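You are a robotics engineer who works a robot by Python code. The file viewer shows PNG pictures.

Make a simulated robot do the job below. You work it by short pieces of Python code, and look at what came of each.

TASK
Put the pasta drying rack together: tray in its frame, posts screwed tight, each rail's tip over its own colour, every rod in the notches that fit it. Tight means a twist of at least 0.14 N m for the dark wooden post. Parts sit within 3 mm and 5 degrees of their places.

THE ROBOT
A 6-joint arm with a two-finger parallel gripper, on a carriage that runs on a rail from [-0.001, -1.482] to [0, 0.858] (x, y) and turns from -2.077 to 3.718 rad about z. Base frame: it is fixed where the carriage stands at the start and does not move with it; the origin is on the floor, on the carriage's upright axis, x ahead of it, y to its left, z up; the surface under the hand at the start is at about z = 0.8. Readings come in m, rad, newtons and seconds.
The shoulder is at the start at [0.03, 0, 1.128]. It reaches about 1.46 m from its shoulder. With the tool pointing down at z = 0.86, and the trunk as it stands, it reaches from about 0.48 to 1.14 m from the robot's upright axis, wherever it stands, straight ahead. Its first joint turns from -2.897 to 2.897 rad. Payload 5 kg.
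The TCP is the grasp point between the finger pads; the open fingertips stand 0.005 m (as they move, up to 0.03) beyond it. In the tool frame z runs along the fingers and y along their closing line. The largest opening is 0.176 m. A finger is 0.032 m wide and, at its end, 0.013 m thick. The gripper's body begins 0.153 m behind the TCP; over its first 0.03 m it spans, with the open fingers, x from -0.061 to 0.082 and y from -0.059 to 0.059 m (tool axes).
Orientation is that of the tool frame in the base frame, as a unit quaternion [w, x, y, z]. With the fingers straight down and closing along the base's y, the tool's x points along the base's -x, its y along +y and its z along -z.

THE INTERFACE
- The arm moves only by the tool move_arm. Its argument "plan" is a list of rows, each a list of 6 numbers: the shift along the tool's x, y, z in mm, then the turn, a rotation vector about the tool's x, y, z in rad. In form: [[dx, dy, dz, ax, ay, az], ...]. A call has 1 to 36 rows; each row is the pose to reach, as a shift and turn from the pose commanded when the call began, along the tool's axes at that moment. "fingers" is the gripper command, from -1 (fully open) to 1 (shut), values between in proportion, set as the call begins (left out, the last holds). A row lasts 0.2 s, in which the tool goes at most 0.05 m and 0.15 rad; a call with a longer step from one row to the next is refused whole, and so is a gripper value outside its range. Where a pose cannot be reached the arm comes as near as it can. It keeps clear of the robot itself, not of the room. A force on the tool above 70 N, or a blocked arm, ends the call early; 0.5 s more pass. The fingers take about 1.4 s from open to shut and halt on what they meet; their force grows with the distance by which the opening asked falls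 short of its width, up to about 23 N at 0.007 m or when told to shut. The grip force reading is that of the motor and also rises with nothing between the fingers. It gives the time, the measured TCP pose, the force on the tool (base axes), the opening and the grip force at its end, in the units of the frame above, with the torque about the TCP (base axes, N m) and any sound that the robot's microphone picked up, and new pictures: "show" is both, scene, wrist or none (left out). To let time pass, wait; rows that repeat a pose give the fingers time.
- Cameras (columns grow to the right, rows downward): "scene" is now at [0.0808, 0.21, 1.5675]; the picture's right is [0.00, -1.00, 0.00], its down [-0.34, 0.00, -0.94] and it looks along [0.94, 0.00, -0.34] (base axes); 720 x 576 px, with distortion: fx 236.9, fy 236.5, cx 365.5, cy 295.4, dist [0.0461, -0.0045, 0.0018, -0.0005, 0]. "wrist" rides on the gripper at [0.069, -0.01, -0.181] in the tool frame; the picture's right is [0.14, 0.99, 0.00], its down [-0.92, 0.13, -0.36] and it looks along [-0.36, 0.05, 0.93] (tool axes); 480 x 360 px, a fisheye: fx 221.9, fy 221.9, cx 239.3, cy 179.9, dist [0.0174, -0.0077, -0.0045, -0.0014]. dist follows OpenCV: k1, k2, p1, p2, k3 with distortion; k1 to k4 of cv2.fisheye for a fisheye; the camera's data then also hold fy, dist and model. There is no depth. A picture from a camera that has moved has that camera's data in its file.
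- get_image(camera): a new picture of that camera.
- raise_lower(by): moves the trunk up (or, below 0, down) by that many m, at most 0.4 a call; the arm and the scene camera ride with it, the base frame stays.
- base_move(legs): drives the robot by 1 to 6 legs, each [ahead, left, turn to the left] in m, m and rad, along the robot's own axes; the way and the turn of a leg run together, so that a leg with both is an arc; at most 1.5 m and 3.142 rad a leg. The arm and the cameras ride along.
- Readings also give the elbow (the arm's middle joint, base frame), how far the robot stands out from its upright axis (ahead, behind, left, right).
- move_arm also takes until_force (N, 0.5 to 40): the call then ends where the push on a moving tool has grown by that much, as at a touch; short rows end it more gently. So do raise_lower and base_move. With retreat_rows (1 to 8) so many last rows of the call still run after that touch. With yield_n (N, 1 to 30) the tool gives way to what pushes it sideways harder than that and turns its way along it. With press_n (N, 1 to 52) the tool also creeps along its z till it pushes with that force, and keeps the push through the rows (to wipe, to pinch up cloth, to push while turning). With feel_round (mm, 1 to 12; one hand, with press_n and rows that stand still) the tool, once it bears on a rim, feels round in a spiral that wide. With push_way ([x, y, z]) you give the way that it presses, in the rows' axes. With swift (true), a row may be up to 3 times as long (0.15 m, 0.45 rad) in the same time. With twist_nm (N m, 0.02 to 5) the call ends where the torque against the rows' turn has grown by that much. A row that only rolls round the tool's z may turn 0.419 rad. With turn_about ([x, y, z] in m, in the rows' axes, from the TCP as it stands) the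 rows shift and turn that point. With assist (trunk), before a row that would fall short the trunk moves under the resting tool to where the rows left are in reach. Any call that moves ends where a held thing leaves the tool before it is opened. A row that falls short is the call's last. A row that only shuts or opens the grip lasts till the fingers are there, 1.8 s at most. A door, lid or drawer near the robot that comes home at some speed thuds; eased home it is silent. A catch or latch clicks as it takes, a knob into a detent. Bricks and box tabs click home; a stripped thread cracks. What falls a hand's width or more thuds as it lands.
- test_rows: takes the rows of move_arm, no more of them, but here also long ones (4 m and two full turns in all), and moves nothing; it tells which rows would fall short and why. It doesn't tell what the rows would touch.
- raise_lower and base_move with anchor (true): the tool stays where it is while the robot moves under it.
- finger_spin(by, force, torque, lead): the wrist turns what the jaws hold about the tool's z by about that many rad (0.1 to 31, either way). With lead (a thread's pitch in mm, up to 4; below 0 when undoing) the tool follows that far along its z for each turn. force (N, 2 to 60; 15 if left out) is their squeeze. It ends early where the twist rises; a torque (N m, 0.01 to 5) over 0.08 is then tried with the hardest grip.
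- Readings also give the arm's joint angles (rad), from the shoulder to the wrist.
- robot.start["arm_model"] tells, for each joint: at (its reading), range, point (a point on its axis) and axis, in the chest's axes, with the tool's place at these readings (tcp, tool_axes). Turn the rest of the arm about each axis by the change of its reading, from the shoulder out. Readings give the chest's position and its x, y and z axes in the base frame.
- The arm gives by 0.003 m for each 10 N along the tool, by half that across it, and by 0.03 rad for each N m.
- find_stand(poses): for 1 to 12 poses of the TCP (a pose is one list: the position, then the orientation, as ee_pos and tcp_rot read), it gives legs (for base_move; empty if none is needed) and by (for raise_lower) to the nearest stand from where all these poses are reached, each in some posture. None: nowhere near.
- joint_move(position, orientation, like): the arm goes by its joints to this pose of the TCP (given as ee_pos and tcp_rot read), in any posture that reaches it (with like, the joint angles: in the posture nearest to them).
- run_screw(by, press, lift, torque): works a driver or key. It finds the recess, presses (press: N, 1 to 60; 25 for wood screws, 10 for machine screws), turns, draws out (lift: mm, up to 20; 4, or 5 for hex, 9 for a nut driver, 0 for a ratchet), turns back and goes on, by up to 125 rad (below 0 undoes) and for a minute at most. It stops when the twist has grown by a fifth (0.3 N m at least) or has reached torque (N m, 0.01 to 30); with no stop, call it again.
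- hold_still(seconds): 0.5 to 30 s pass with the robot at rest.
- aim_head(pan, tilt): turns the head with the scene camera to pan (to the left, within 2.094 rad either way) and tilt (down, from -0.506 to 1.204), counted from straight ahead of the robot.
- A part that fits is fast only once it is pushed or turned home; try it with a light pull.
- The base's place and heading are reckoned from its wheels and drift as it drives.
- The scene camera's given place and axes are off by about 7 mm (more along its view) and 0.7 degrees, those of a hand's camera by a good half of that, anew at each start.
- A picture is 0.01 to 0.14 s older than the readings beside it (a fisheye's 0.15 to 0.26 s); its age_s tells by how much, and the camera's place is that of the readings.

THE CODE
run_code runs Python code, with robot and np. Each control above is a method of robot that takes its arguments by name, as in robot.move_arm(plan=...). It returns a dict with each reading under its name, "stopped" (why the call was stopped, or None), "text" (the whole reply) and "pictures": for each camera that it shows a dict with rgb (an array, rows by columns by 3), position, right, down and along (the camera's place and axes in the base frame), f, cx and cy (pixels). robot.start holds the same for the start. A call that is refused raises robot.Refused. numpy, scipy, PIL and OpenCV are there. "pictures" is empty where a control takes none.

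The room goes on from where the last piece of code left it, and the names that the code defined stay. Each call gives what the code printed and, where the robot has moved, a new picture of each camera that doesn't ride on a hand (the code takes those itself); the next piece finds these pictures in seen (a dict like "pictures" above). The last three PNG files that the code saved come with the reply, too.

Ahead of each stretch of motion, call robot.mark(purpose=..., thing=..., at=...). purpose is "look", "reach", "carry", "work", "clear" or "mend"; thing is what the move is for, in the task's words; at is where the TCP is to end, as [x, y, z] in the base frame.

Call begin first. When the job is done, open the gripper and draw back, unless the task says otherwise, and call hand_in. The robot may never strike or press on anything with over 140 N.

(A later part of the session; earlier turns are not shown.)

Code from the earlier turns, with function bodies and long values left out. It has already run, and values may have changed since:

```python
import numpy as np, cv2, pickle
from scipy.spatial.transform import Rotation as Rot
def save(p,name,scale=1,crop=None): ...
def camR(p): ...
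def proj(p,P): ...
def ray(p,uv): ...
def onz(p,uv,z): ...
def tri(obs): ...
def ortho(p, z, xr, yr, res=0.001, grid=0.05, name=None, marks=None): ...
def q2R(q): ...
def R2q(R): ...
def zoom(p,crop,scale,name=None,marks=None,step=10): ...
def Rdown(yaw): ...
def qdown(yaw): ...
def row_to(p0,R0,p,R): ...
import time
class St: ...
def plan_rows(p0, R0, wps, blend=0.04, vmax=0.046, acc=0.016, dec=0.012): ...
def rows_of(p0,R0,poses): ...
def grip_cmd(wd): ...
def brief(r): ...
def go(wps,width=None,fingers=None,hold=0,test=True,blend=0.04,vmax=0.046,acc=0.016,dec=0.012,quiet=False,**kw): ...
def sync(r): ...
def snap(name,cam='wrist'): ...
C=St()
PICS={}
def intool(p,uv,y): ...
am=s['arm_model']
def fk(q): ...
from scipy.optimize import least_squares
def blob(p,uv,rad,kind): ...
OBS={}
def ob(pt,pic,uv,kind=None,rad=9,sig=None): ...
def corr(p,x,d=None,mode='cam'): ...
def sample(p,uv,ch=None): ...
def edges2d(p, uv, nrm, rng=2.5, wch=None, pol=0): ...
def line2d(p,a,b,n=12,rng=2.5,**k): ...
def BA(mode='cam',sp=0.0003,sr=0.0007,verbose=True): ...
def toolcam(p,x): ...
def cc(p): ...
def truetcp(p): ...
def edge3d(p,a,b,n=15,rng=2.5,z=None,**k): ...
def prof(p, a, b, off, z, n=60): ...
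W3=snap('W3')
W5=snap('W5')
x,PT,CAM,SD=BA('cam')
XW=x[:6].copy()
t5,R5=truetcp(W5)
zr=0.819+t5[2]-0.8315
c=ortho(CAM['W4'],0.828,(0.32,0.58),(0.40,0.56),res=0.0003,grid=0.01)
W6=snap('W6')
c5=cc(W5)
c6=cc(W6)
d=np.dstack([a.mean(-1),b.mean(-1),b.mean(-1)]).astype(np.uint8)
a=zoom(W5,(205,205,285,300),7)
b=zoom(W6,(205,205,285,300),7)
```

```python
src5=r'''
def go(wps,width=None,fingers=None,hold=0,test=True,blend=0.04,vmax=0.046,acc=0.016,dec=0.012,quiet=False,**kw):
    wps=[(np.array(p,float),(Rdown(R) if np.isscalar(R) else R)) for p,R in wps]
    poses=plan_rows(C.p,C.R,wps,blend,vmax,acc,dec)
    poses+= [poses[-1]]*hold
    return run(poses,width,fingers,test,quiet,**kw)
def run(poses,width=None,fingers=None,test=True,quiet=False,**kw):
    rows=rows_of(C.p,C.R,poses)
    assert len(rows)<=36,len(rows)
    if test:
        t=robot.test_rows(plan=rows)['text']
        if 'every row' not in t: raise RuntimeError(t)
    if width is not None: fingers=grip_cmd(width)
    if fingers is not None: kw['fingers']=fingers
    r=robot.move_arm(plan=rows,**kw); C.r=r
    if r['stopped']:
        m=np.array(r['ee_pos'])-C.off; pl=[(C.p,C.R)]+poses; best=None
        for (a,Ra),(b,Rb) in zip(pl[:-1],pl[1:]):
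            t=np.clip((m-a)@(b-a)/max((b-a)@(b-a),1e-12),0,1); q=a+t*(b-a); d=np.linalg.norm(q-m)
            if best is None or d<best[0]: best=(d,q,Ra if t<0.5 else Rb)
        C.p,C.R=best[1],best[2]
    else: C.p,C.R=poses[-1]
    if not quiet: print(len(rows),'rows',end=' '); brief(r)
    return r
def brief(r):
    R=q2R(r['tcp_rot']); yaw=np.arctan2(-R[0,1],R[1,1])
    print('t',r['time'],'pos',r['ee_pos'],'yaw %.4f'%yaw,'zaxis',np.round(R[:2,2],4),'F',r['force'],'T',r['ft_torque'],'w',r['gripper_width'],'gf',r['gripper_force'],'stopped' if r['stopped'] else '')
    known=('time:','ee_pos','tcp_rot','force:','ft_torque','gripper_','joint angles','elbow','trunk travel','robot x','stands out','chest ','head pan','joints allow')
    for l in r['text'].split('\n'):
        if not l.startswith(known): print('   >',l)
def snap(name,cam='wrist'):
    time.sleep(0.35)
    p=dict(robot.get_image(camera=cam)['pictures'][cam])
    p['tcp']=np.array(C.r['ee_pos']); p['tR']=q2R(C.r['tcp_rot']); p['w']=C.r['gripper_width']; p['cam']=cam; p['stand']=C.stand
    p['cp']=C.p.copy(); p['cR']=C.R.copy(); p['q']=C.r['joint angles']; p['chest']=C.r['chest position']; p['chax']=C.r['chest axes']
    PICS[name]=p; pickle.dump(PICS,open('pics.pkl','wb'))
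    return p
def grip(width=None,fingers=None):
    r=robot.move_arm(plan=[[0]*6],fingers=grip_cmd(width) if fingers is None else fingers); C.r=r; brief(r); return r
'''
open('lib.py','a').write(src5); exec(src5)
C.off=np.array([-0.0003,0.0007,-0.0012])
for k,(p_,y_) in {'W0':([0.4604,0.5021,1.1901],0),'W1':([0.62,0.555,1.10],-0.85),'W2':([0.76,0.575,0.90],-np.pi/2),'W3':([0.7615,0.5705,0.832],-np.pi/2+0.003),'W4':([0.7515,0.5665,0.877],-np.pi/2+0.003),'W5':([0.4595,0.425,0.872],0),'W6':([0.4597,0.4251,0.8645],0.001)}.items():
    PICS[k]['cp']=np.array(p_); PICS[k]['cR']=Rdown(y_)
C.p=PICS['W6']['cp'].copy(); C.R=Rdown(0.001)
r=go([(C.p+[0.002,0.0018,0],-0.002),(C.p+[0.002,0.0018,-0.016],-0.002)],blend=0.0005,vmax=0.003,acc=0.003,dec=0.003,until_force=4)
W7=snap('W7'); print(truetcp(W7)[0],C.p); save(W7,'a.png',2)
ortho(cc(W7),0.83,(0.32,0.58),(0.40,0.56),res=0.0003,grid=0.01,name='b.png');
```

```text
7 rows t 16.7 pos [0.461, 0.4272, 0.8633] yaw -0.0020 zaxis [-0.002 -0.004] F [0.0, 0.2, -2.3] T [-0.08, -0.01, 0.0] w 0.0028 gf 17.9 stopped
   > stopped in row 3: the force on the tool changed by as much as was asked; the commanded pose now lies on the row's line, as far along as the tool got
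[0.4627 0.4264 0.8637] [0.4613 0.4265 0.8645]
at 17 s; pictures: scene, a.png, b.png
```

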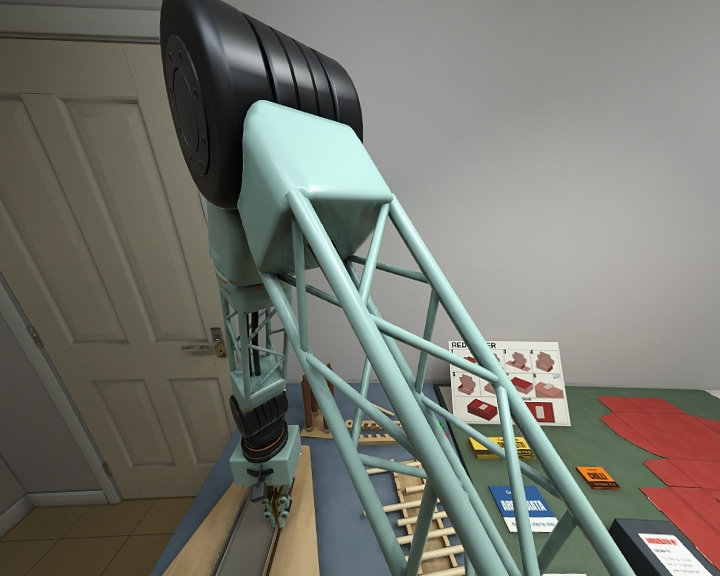

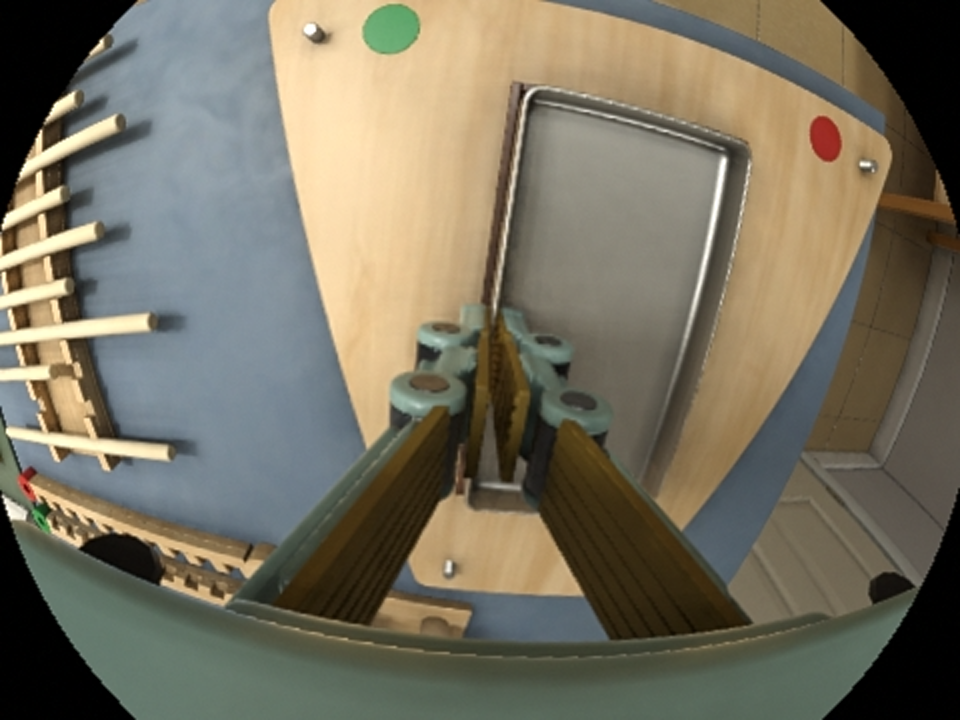

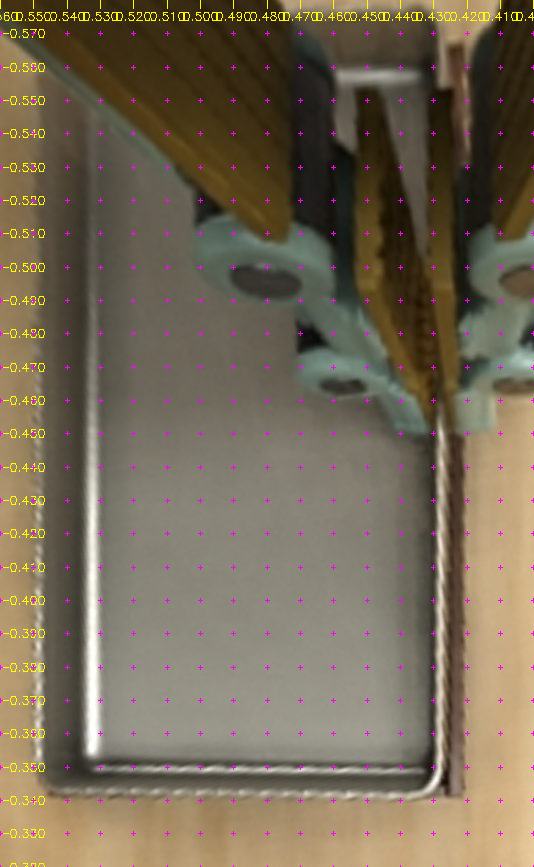

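```python
t=toolcam(W3,XW)
def onx(t,uv,x): d=ray(t,uv); return t['position']+d*(x-t['position'][0])/d[0]
def ony(t,uv,y): d=ray(t,uv); return t['position']+d*(y-t['position'][1])/d[1]
print('closed: mid pad rear end', onx(t,(235,239),-0.015),onx(t,(253,241.3),-0.015),onx(t,(240.5,194),0.015),onx(t,(260.5,196),0.015))
print('closed: joint discs',onx(t,(214.5,191),0.017),onx(t,(289,199.5),0.017),onx(t,(222.5,163.3),0.017),onx(t,(273.5,169.5),0.017))
print('0.145: mid pad rear end',onx(t,(120,231),-0.015),onx(t,(357,255.3),-0.015),onx(t,(113,184.5),0.015),onx(t,(376.5,214.5),0.015))
print('0.145: joint discs',onx(t,(87.7,182),0.017),onx(t,(397,218),0.017),onx(t,(127.7,156.8),0.017),onx(t,(360,185.7),0.017))
print('open: mid pad rear end',onx(t,(90,237.3),-0.015),onx(t,(382.5,266.3),-0.015),onx(t,(80,189),0.015),onx(t,(403.5,225),0.015))
print('open: joint discs',onx(t,(422,228),0.017),onx(t,(102.7,159.3),0.017),onx(t,(382,194),0.017))
c3=cc(W3)
for top,bot in [((137.3,200),(146,200)),((139.5,230),(148.5,228)),((100,155),(104,147.7))]:
    print(onz(c3,top,0.825),[onz(c3,bot,z) for z in (0.80,0.805)])
ortho(c3,0.825,(0.52,0.70),(0.40,0.60),res=0.0002,grid=0.01,name='a.png');print(c3['position'])
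a=zoom(W6,(215,30,285,170),6); b=zoom(W7,(215,30,285,170),6); save(np.hstack([a,b]),'b.png')
zoom(seen['scene'],(205,470,315,576),9,'c.png');
```

```text
closed: mid pad rear end [-0.015  -0.005  -0.0687] [-0.015   0.006  -0.0692] [ 0.015  -0.0057 -0.0678] [ 0.015   0.0055 -0.0674]
closed: joint discs [ 0.017  -0.0197 -0.0723] [ 0.017   0.0205 -0.0721] [ 0.017  -0.0189 -0.0233] [ 0.017   0.019  -0.0227]
0.145: mid pad rear end [-0.015  -0.075  -0.0783] [-0.015   0.0749 -0.0787] [ 0.015  -0.0763 -0.0771] [ 0.015   0.0777 -0.0766]
0.145: joint discs [ 0.017  -0.09   -0.0828] [ 0.017   0.0897 -0.0833] [ 0.017  -0.089  -0.0333] [ 0.017   0.0888 -0.0331]
open: mid pad rear end [-0.015  -0.0901 -0.0904] [-0.015   0.0901 -0.0907] [ 0.015  -0.0918 -0.0885] [ 0.015   0.093  -0.0881]
open: joint discs [ 0.017   0.1044 -0.0945] [ 0.017  -0.1042 -0.0446] [ 0.017   0.1035 -0.0453]
[0.6584 0.5285 0.825 ] [array([0.6574, 0.5157, 0.8   ]), array([0.6595, 0.5186, 0.805 ])]
[0.6577 0.4917 0.825 ] [array([0.6581, 0.4777, 0.8   ]), array([0.6602, 0.4815, 0.805 ])]
[0.6178 0.5713 0.825 ] [array([0.6065, 0.5715, 0.8   ]), array([0.6098, 0.573 , 0.805 ])]
[0.747  0.6353 1.0092]
at 17 s; pictures: a.png, b.png, c.png
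```

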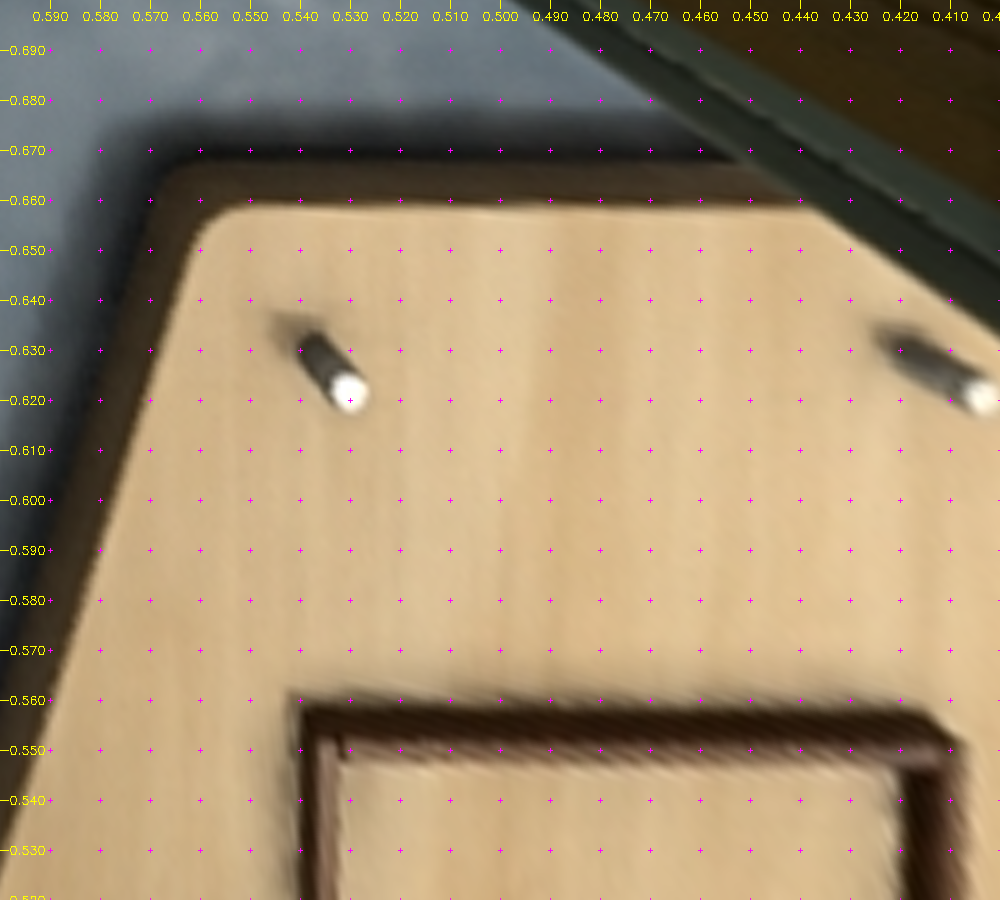

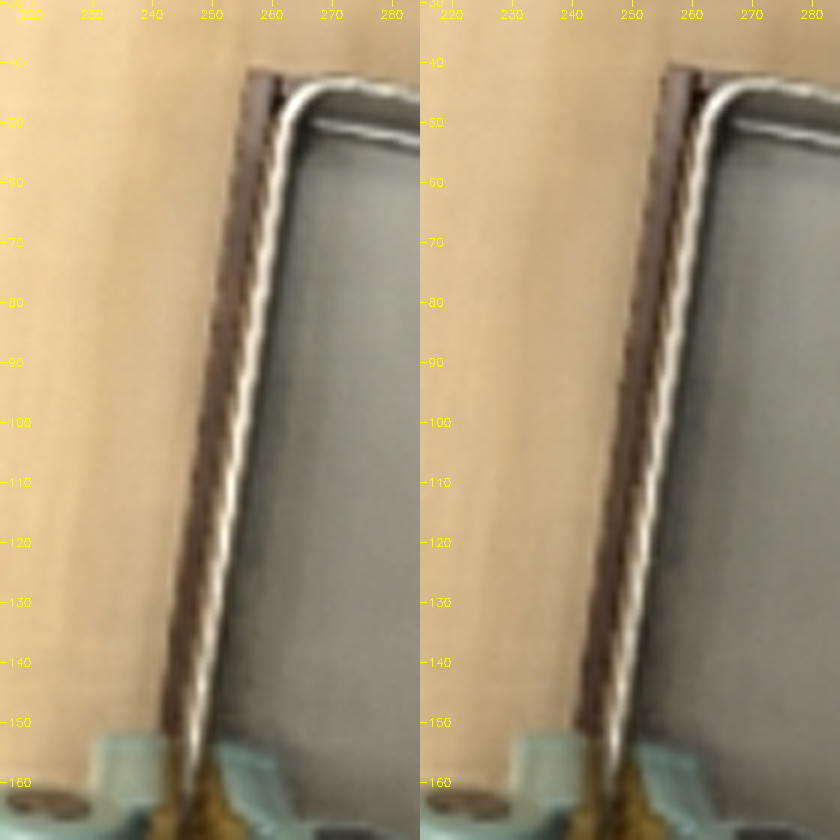

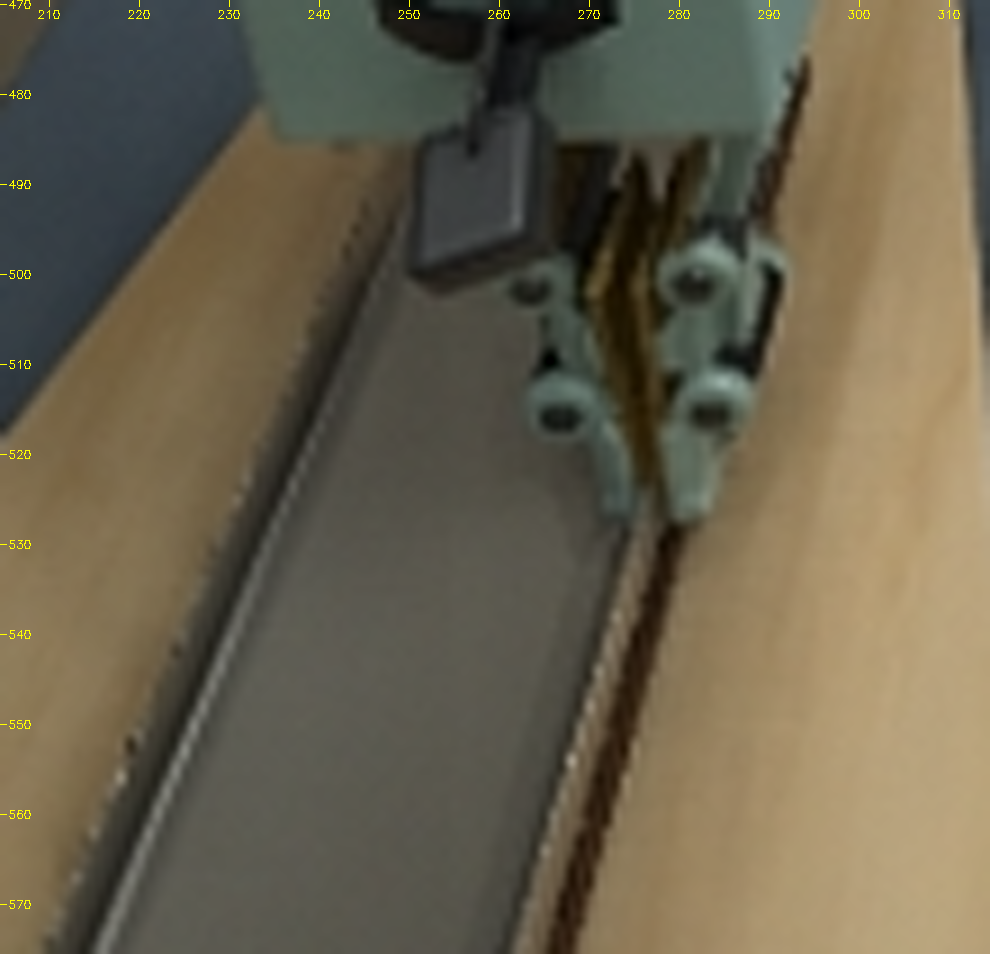

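```python
def tipz(w): return 0.030-(0.0845-np.sqrt(0.0845**2-(w/2-0.028)**2))
p=C.p.copy()
r=run([(p+[0.0012,0.0018,0.0005],C.R),(p+[0.0012,0.0018,0.0],C.R)]+[(p+[0.0012,0.0018,-0.002*k],C.R) for k in range(1,7)],until_force=5)
W8=snap('W8'); print(truetcp(W8)[0],C.p)
a=zoom(W7,(215,30,385,170),4); b=zoom(W8,(215,30,385,170),4); save(np.hstack([a,b]),'b.png')
a=zoom(W7,(205,205,285,300),7); b=zoom(W8,(205,205,285,300),7); save(np.hstack([a,b]),'c.png')
```

```text
8 rows t 18.5 pos [0.4628, 0.4292, 0.8585] yaw -0.0040 zaxis [0.002 0.002] F [1.0, 1.0, 0.0] T [-0.05, 0.0, 0.02] w 0.0028 gf 17.6 stopped
   > stopped in row 6: the force on the tool changed by as much as was asked; the commanded pose now lies on the row's line, as far along as the tool got
[0.4639 0.4289 0.8592] [0.4625 0.4283 0.8597]
at 18 s; pictures: scene, b.png, c.png
```

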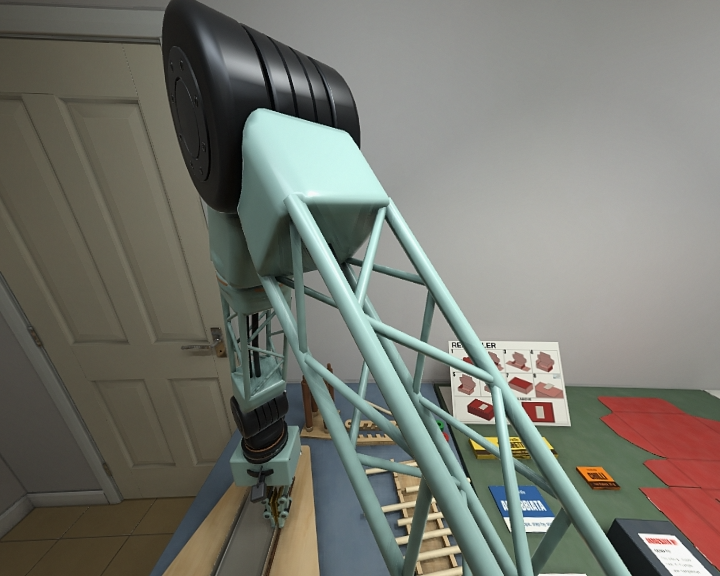

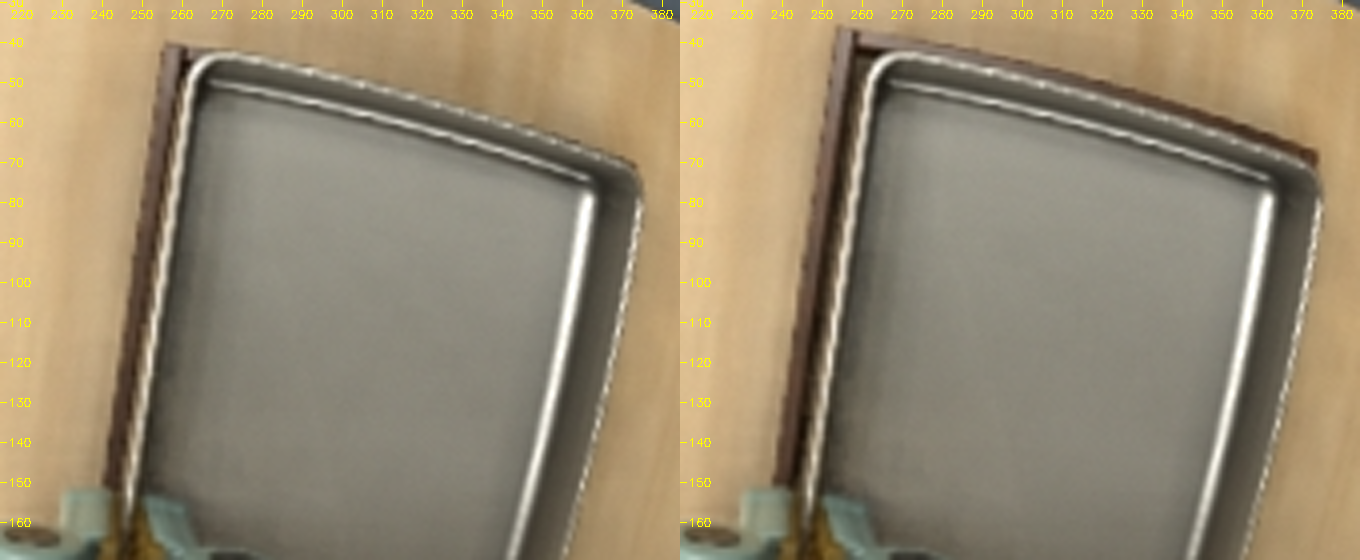

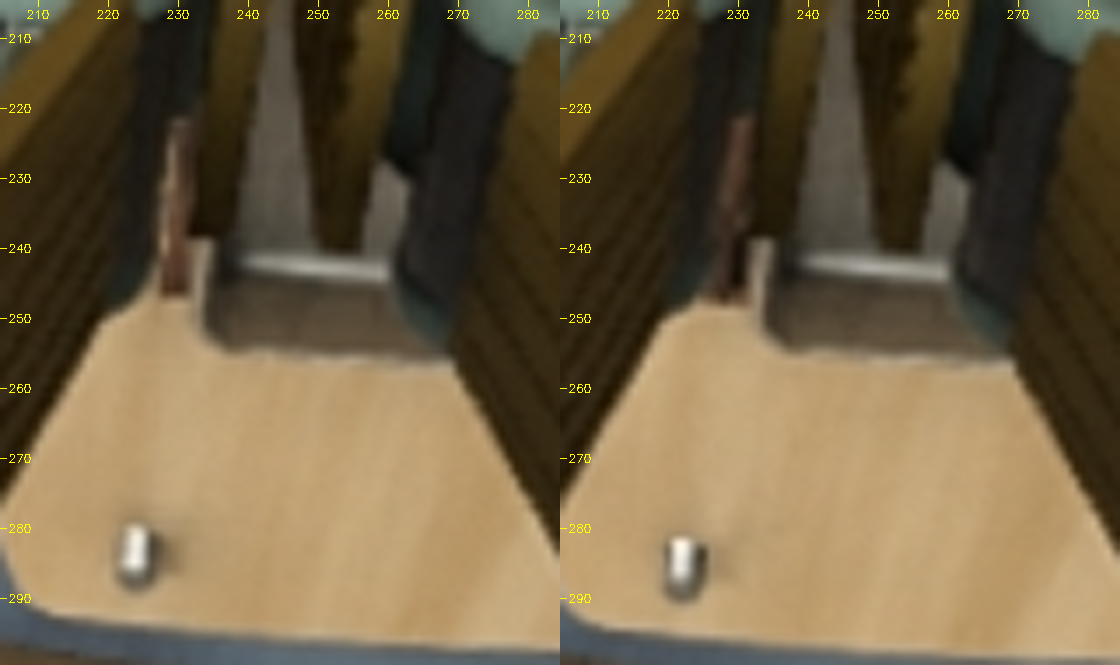

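```python
RNG=np.array(am['range'])
def ik(P,R,by,h,dz,q0=None):
    Rc=Rot.from_euler('z',h).as_matrix(); o=np.array([0,by,1.1284+dz])
    Pc=Rc.T@(np.array(P)-o); Rt=Rc.T@R
    idx=[0,1,3,4,5,6]
    phi=np.arctan2(Pc[1],Pc[0]-0.03); yaw=np.arctan2(-Rt[0,1],Rt[1,1])
    q=np.array([-phi,0.6,0,1.6,0,0.9,(phi-yaw+np.pi)%(2*np.pi)-np.pi])
    def f(v):
        qq=np.zeros(7); qq[idx]=v; T=fk(qq); return np.r_[T[:3,3]-Pc,0.3*Rot.from_matrix(T[:3,:3]@Rt.T).as_rotvec()]
    o_=least_squares(f,q[idx]); return o_.x,np.linalg.norm(o_.fun)
tests={'postC':[0.797,0.412,1.01],'postC up':[0.797,0.412,1.12],'sFL':[0.631,0.538,1.03],'sFL up':[0.631,0.538,1.15],'sNL':[0.319,0.64,1.03],'sNR':[0.319,0.323,1.03],'rail':[0.745,0.11,0.83],'rod0':[0.315,0.03,0.855],'rod0 up':[0.315,0.05,0.95],'rod0 up2':[0.33,0.12,1.1],'lone':[0.84,0.17,0.83],'rod far':[0.61,0.48,1.07]}
for by,h,dz in [(-0.33,0.9,0.15),(-0.35,0.9,0.10),(-0.32,0.9,0.22)]:
    print(by,h,dz)
    for k,P in tests.items():
        q,e=ik(P,Rdown(0),by,h,dz); print('  %-9s'%k,q,'%.4f'%e)
ortho(CAM['W0'],0.83,(0.25,0.68),(-0.13,0.25),res=0.0004,grid=0.02,name='a.png');
```

```text
-0.33 0.9 0.15
  postC     [0.1545 1.1573 0.8436 0.     1.1407 0.7456] 0.0000
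  postC up  [0.1545 1.0842 0.7723 0.     1.285  0.7456] 0.0000
  sFL       [-0.0435  1.106   0.92    0.      1.1156  0.9435] 0.0000
  sFL up    [-0.0435  1.0286  0.8337  0.      1.2792  0.9435] 0.0000
  sNL       [-0.3636  1.0137  1.1383  0.      0.9895  1.2636] 0.0000
  sNR       [-0.2257  0.6718  1.9876  0.      0.4822  1.1258] 0.0000
  rail      [0.3793 1.0494 1.6262 0.     0.466  0.5207] 0.0000
  rod0      [ 0.0511  0.8889  2.5274 -0.     -0.2748  0.849 ] 0.0000
  rod0 up   [ 0.0226  0.6803  2.5143 -0.0002 -0.0531  0.8777] 0.0000
  rod0 up2  [-0.0404  0.4252  2.3296  0.      0.3868  0.9404] 0.0000
  lone      [0.3742 1.1616 1.2854 0.     0.6945 0.5258] 0.0000
  rod far   [-0.0262  0.9654  1.1568  0.      1.0193  0.9262] 0.0000
-0.35 0.9 0.1
  postC     [0.1408 1.1554 0.7379 0.     1.2482 0.7593] 0.0000
  postC up  [0.1408 1.1069 0.614  0.     1.4207 0.7593] 0.0000
  sFL       [-0.0546  1.1073  0.8059  0.      1.2283  0.9546] 0.0000
  sFL up    [-0.0546  1.056   0.6654  0.      1.4201  0.9546] 0.0000
  sNL       [-0.3696  1.0068  1.038   0.      1.0968  1.2696] 0.0000
  sNR       [-0.2378  0.625   1.9268  0.      0.5898  1.1378] 0.0000
  rail      [0.3588 0.9941 1.6131 0.     0.5343 0.5412] 0.0000
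  rod0      [ 0.0226  0.7773  2.5106 -0.0001 -0.1464  0.8775] 0.0000
  rod0 up   [-0.0041  0.5788  2.4748  0.0001  0.0879  0.904 ] 0.0000
  rod0 up2  [-0.062   0.3631  2.2616  0.      0.5169  0.962 ] 0.0000
  lone      [0.3562 1.1161 1.2665 0.     0.7589 0.5438] 0.0000
  rod far   [-0.0382  0.9561  1.063   0.      1.1225  0.9382] 0.0000
-0.32 0.9 0.22
  postC     [0.1615 1.2043 0.8899 0.     1.0473 0.7386] 0.0000
  postC up  [0.1615 1.1113 0.8628 0.     1.1675 0.7386] 0.0000
  sFL       [-0.0378  1.1505  0.9747  0.      1.0163  0.9379] 0.0000
  sFL up    [-0.0378  1.052   0.9337  0.      1.1558  0.9379] 0.0000
  sNL       [-0.3606  1.0641  1.1881  0.      0.8893  1.2606] 0.0000
  sNR       [-0.2195  0.7617  2.0204  0.      0.3595  1.1195] 0.0000
  rail      [0.3897 1.1391 1.6052 0.     0.3972 0.5103] 0.0000
  rod0      [ 0.0661  1.0396  2.5025 -0.     -0.4006  0.834 ] 0.0000
  rod0 up   [ 0.0366  0.8326  2.5207 -0.0001 -0.2117  0.8635] 0.0000
  rod0 up2  [-0.029   0.541   2.3798  0.      0.2208  0.929 ] 0.0000
  lone      [0.3834 1.2427 1.2643 0.     0.6345 0.5166] 0.0000
  rod far   [-0.02    1.0141  1.2106  0.      0.9168  0.9201] 0.0000
at 18 s; pictures: a.png
```

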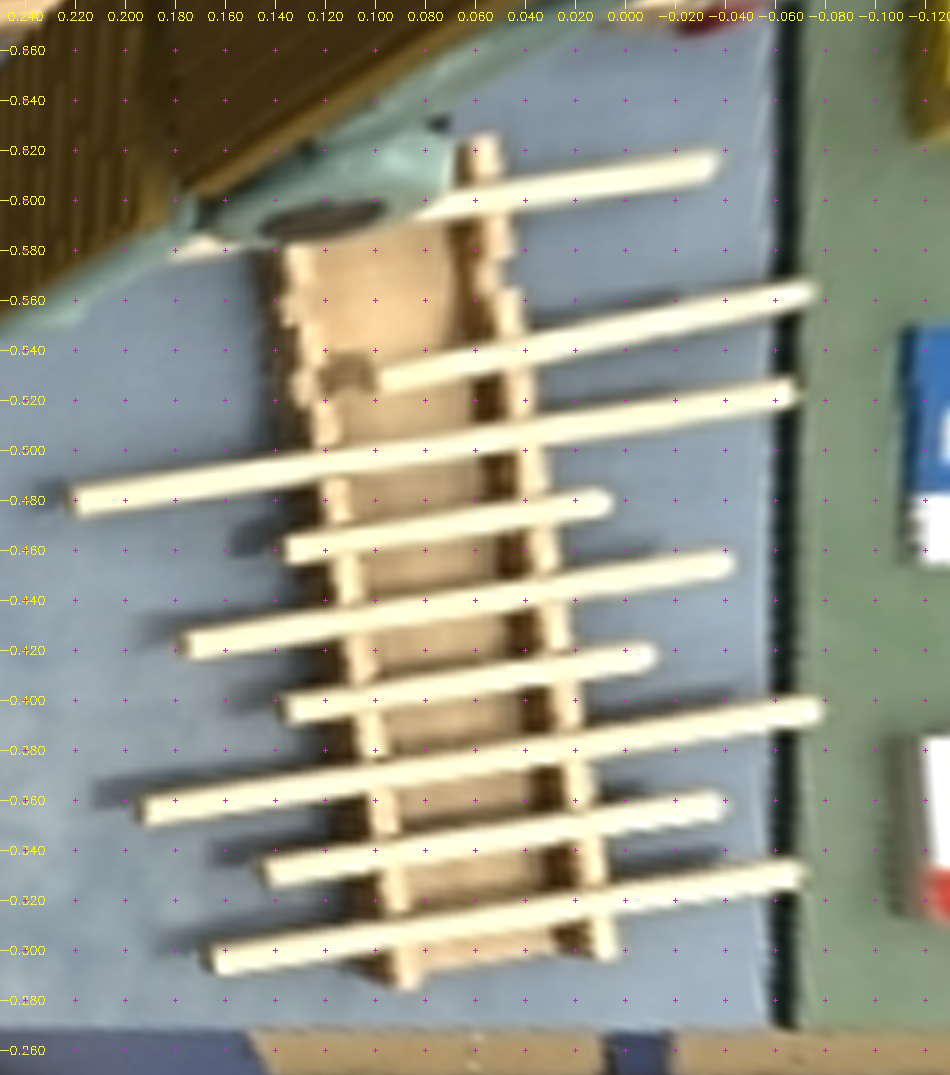

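```python
robot.mark(purpose='clear',thing='tray',at=[0.53,0.44,1.08])
p=C.p.copy()
r=grip(width=0.014)
r=go([(p+[0,0,0.07],0),([0.53,0.44,1.08],0)],blend=0.04)
W9=snap('W9'); save(W9,'a.png',2)
ortho(cc(W9),0.835,(0.28,0.68),(0.28,0.68),res=0.0004,grid=0.02,name='b.png');
```

```text
t 19.0 pos [0.463, 0.4291, 0.8593] yaw -0.0020 zaxis [0.    0.002] F [0.6, 1.7, 4.0] T [-0.01, 0.0, -0.02] w 0.0135 gf 0.0 
   > mean force: [0.19, 0.8, 2.1]
9 rows t 21.2 pos [0.5299, 0.4386, 1.0786] yaw -0.0020 zaxis [0.    0.004] F [0.6, 0.1, 0.3] T [0.01, -0.01, -0.01] w 0.014 gf 0.0
at 21 s; pictures: scene, a.png, b.png
```

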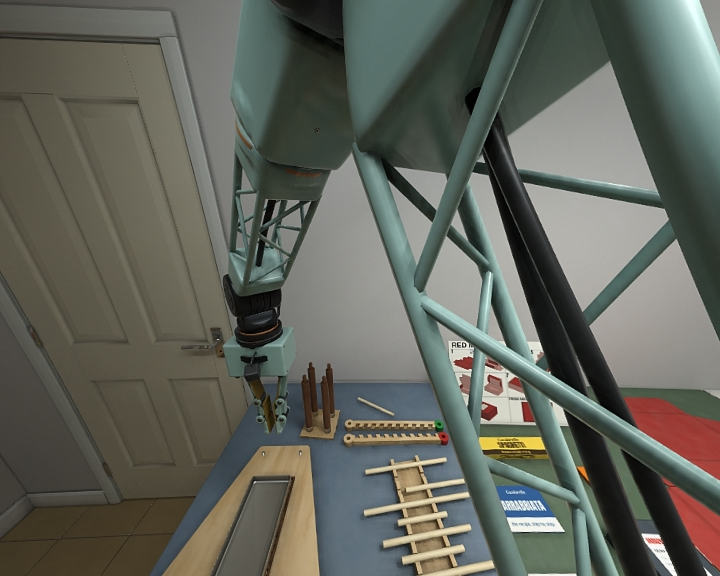

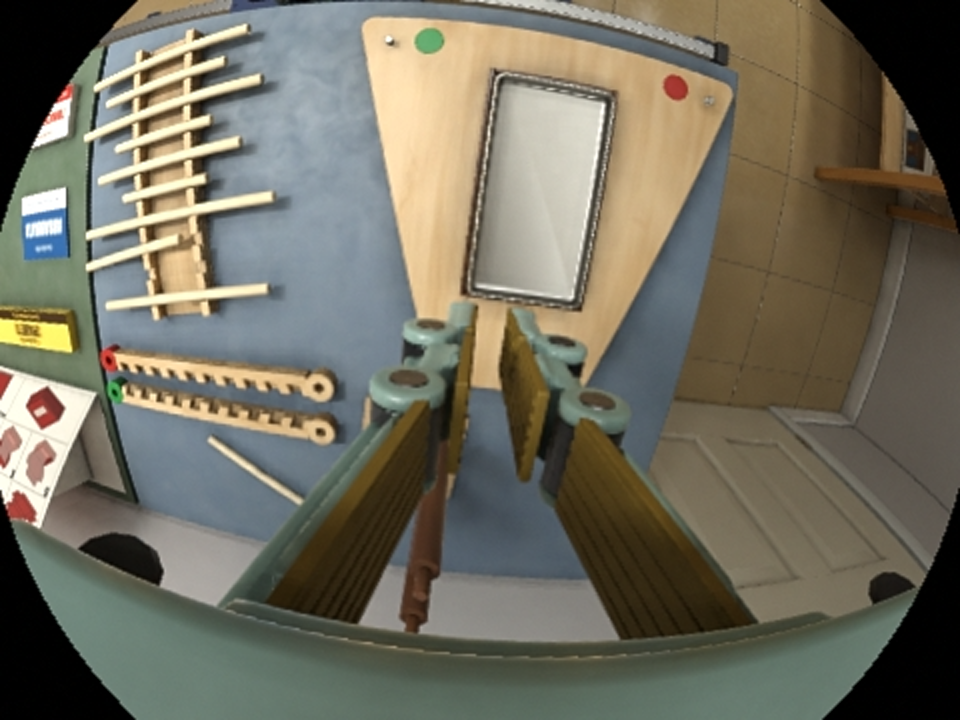

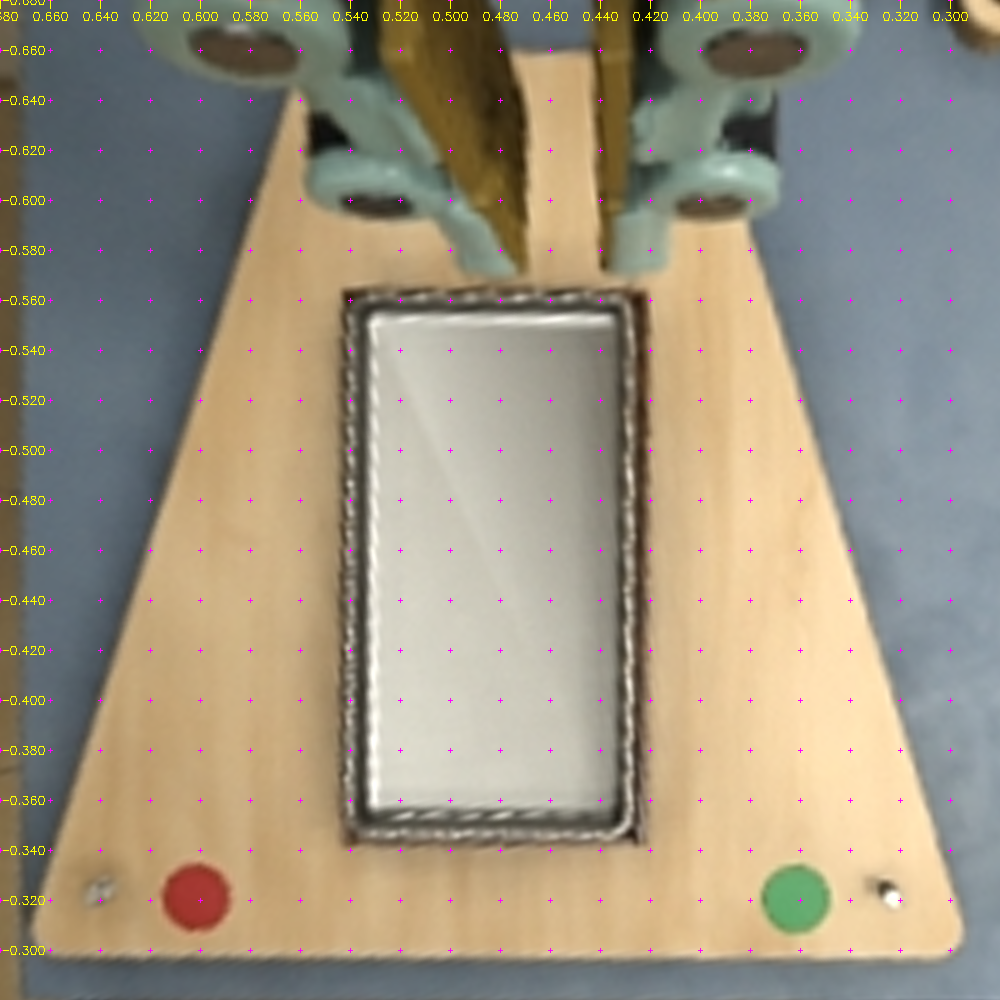

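```python
PICS['S9']=snap('S9','scene')
zoom(PICS['S9'],(200,465,320,576),8,'b.png')
robot.mark(purpose='reach',thing='post',at=[0.731,0.417,1.0])
r=robot.base_move(legs=[[0,0,0.7]],anchor=True); C.r=r; print(r['text']); C.stand=1
W10=snap('W10'); save(W10,'a.png',2); print(truetcp(W9),truetcp(W10))
```

```text
time: 27.3
ee_pos: [0.5302, 0.4392, 1.079]
tcp_rot: [0.0, -0.003, 1.0, 0.002]
force: [-0.3, -1.2, 0.6]
ft_torque: [0.02, -0.02, 0.01]
gripper_width: 0.014
gripper_force: 0.1
joint angles: [0.01, 0.394, 0.0, 1.953, 0.005, 0.792, 0.684]
elbow: [0.249, 0.2059, 1.7134]
trunk travel left (down, up): [-0.095, 0.255]
robot x, y, heading: [-0.0017, 0.0007, 0.7]
stands out: [0.805, 1.208, 0.918, 1.395]
chest position: [-0.0003, 0.0004, 1.1284]
chest axes: [[0.7641, 0.6451, 0.0], [-0.6451, 0.7641, 0.0001], [0.0, -0.0001, 1.0]]
head pan, tilt: [0.0, 0.351]
(array([0.5309, 0.4397, 1.0797]), array([[-1.    ,  0.0007, -0.0019],
       [ 0.0007,  1.    ,  0.0028],
       [ 0.0019,  0.0028, -1.    ]])) (array([0.5301, 0.4406, 1.0798]), array([[-1.    , -0.0038, -0.0017],
       [-0.0038,  1.    ,  0.0005],
       [ 0.0017,  0.0005, -1.    ]]))
at 27 s; pictures: scene, b.png, a.png
```

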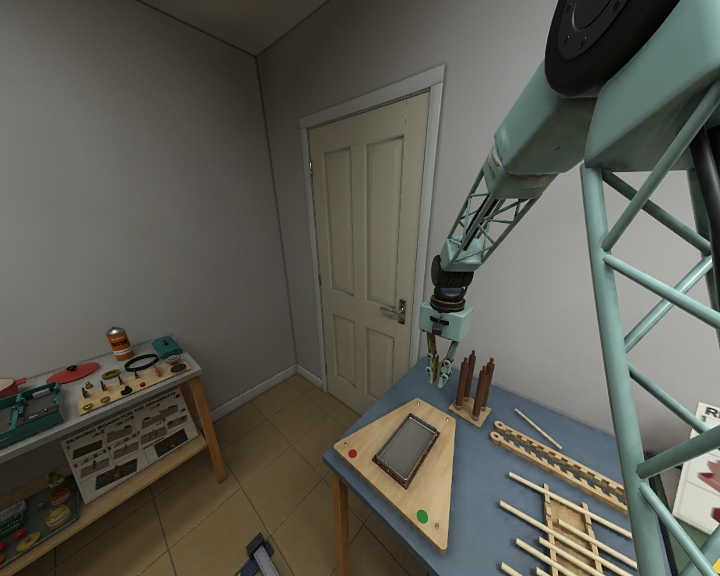

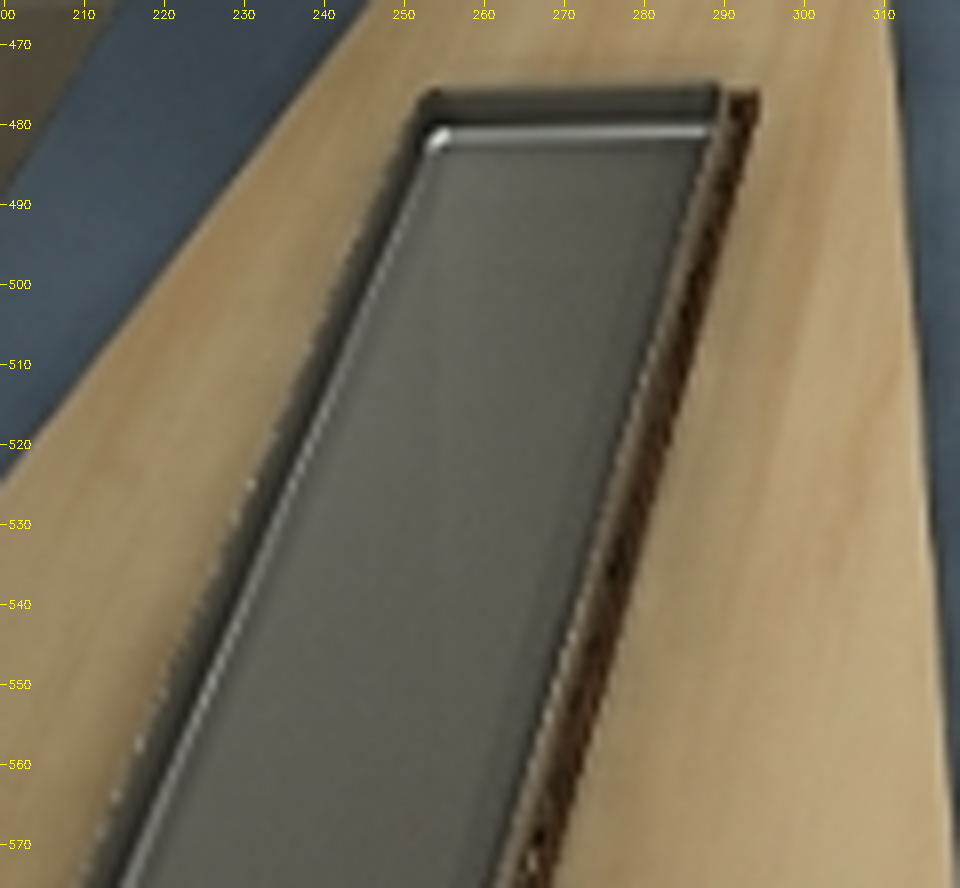

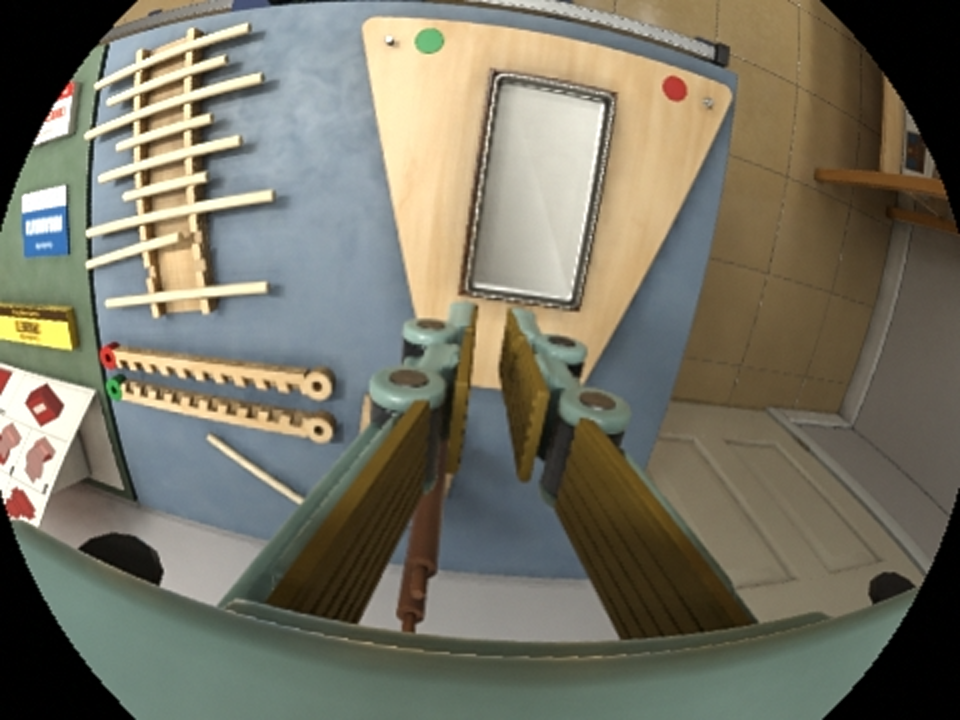

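```python
YP=0.695
r=go([([0.66,0.425,1.11],0.45),([0.731,0.417,1.095],YP)],width=0.046,blend=0.06)
W11=snap('W11'); save(W11,'a.png',2); print(truetcp(W11))
zoom(W11,(170,100,330,260),6,'b.png');
```

```text
9 rows t 29.7 pos [0.731, 0.4157, 1.0943] yaw 0.6979 zaxis [-0.0002  0.0063] F [0.5, 0.3, 0.7] T [0.02, 0.01, 0.0] w 0.0457 gf 0.1 
(array([0.7321, 0.4165, 1.0957]), array([[-0.7663, -0.6425, -0.0008],
       [-0.6425,  0.7663,  0.0038],
       [-0.0018,  0.0034, -1.    ]]))
at 30 s; pictures: scene, a.png, b.png
```

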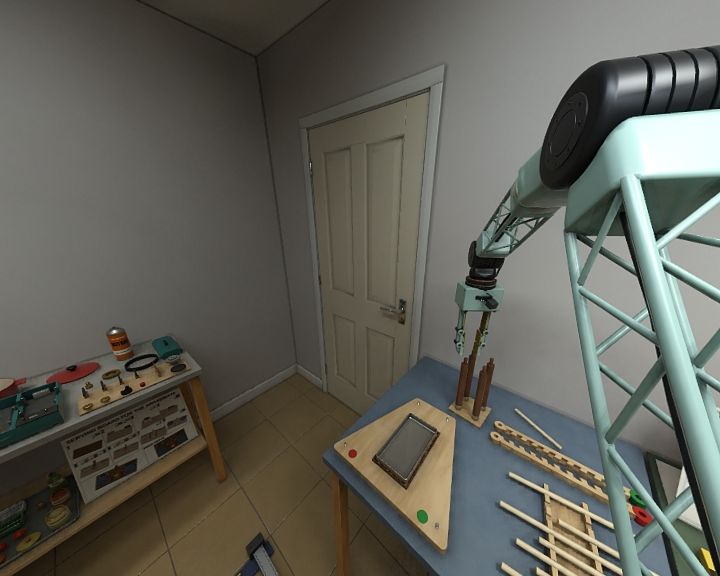

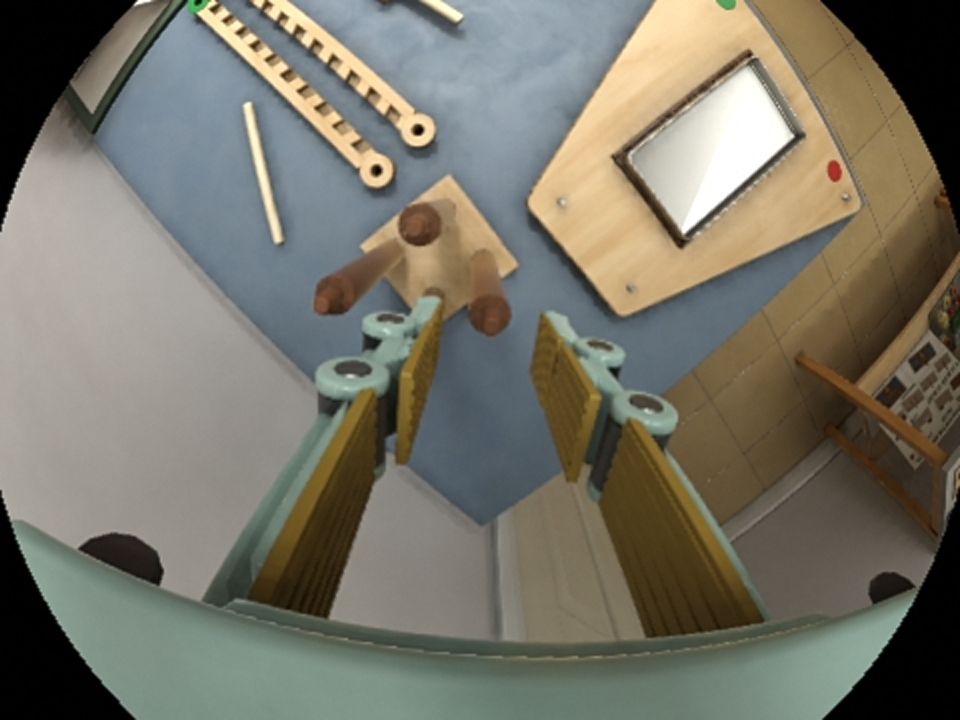

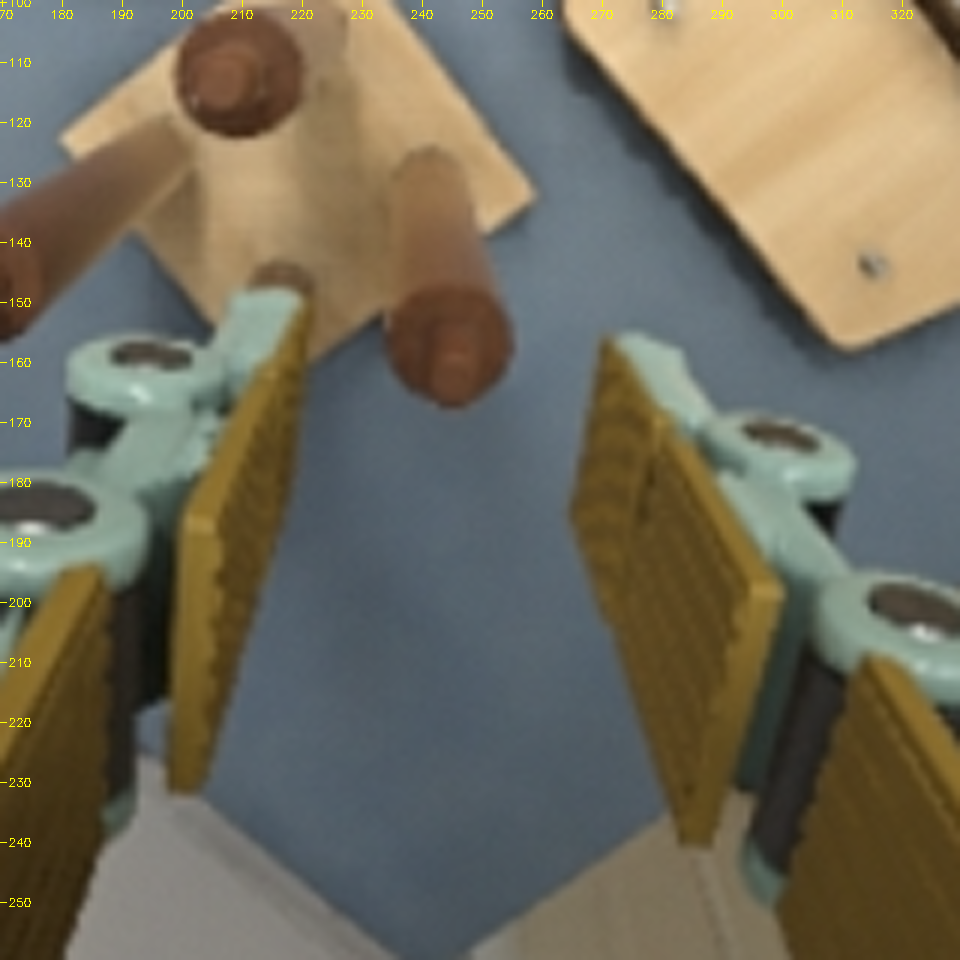

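```python
zoom(W11,(110,40,270,175),7,'a.png'); zoom(W11,(255,15,445,170),6,'b.png'); zoom(W10,(35,5,185,260),4,'c.png');
```

```text
at 30 s; pictures: a.png, b.png, c.png
```

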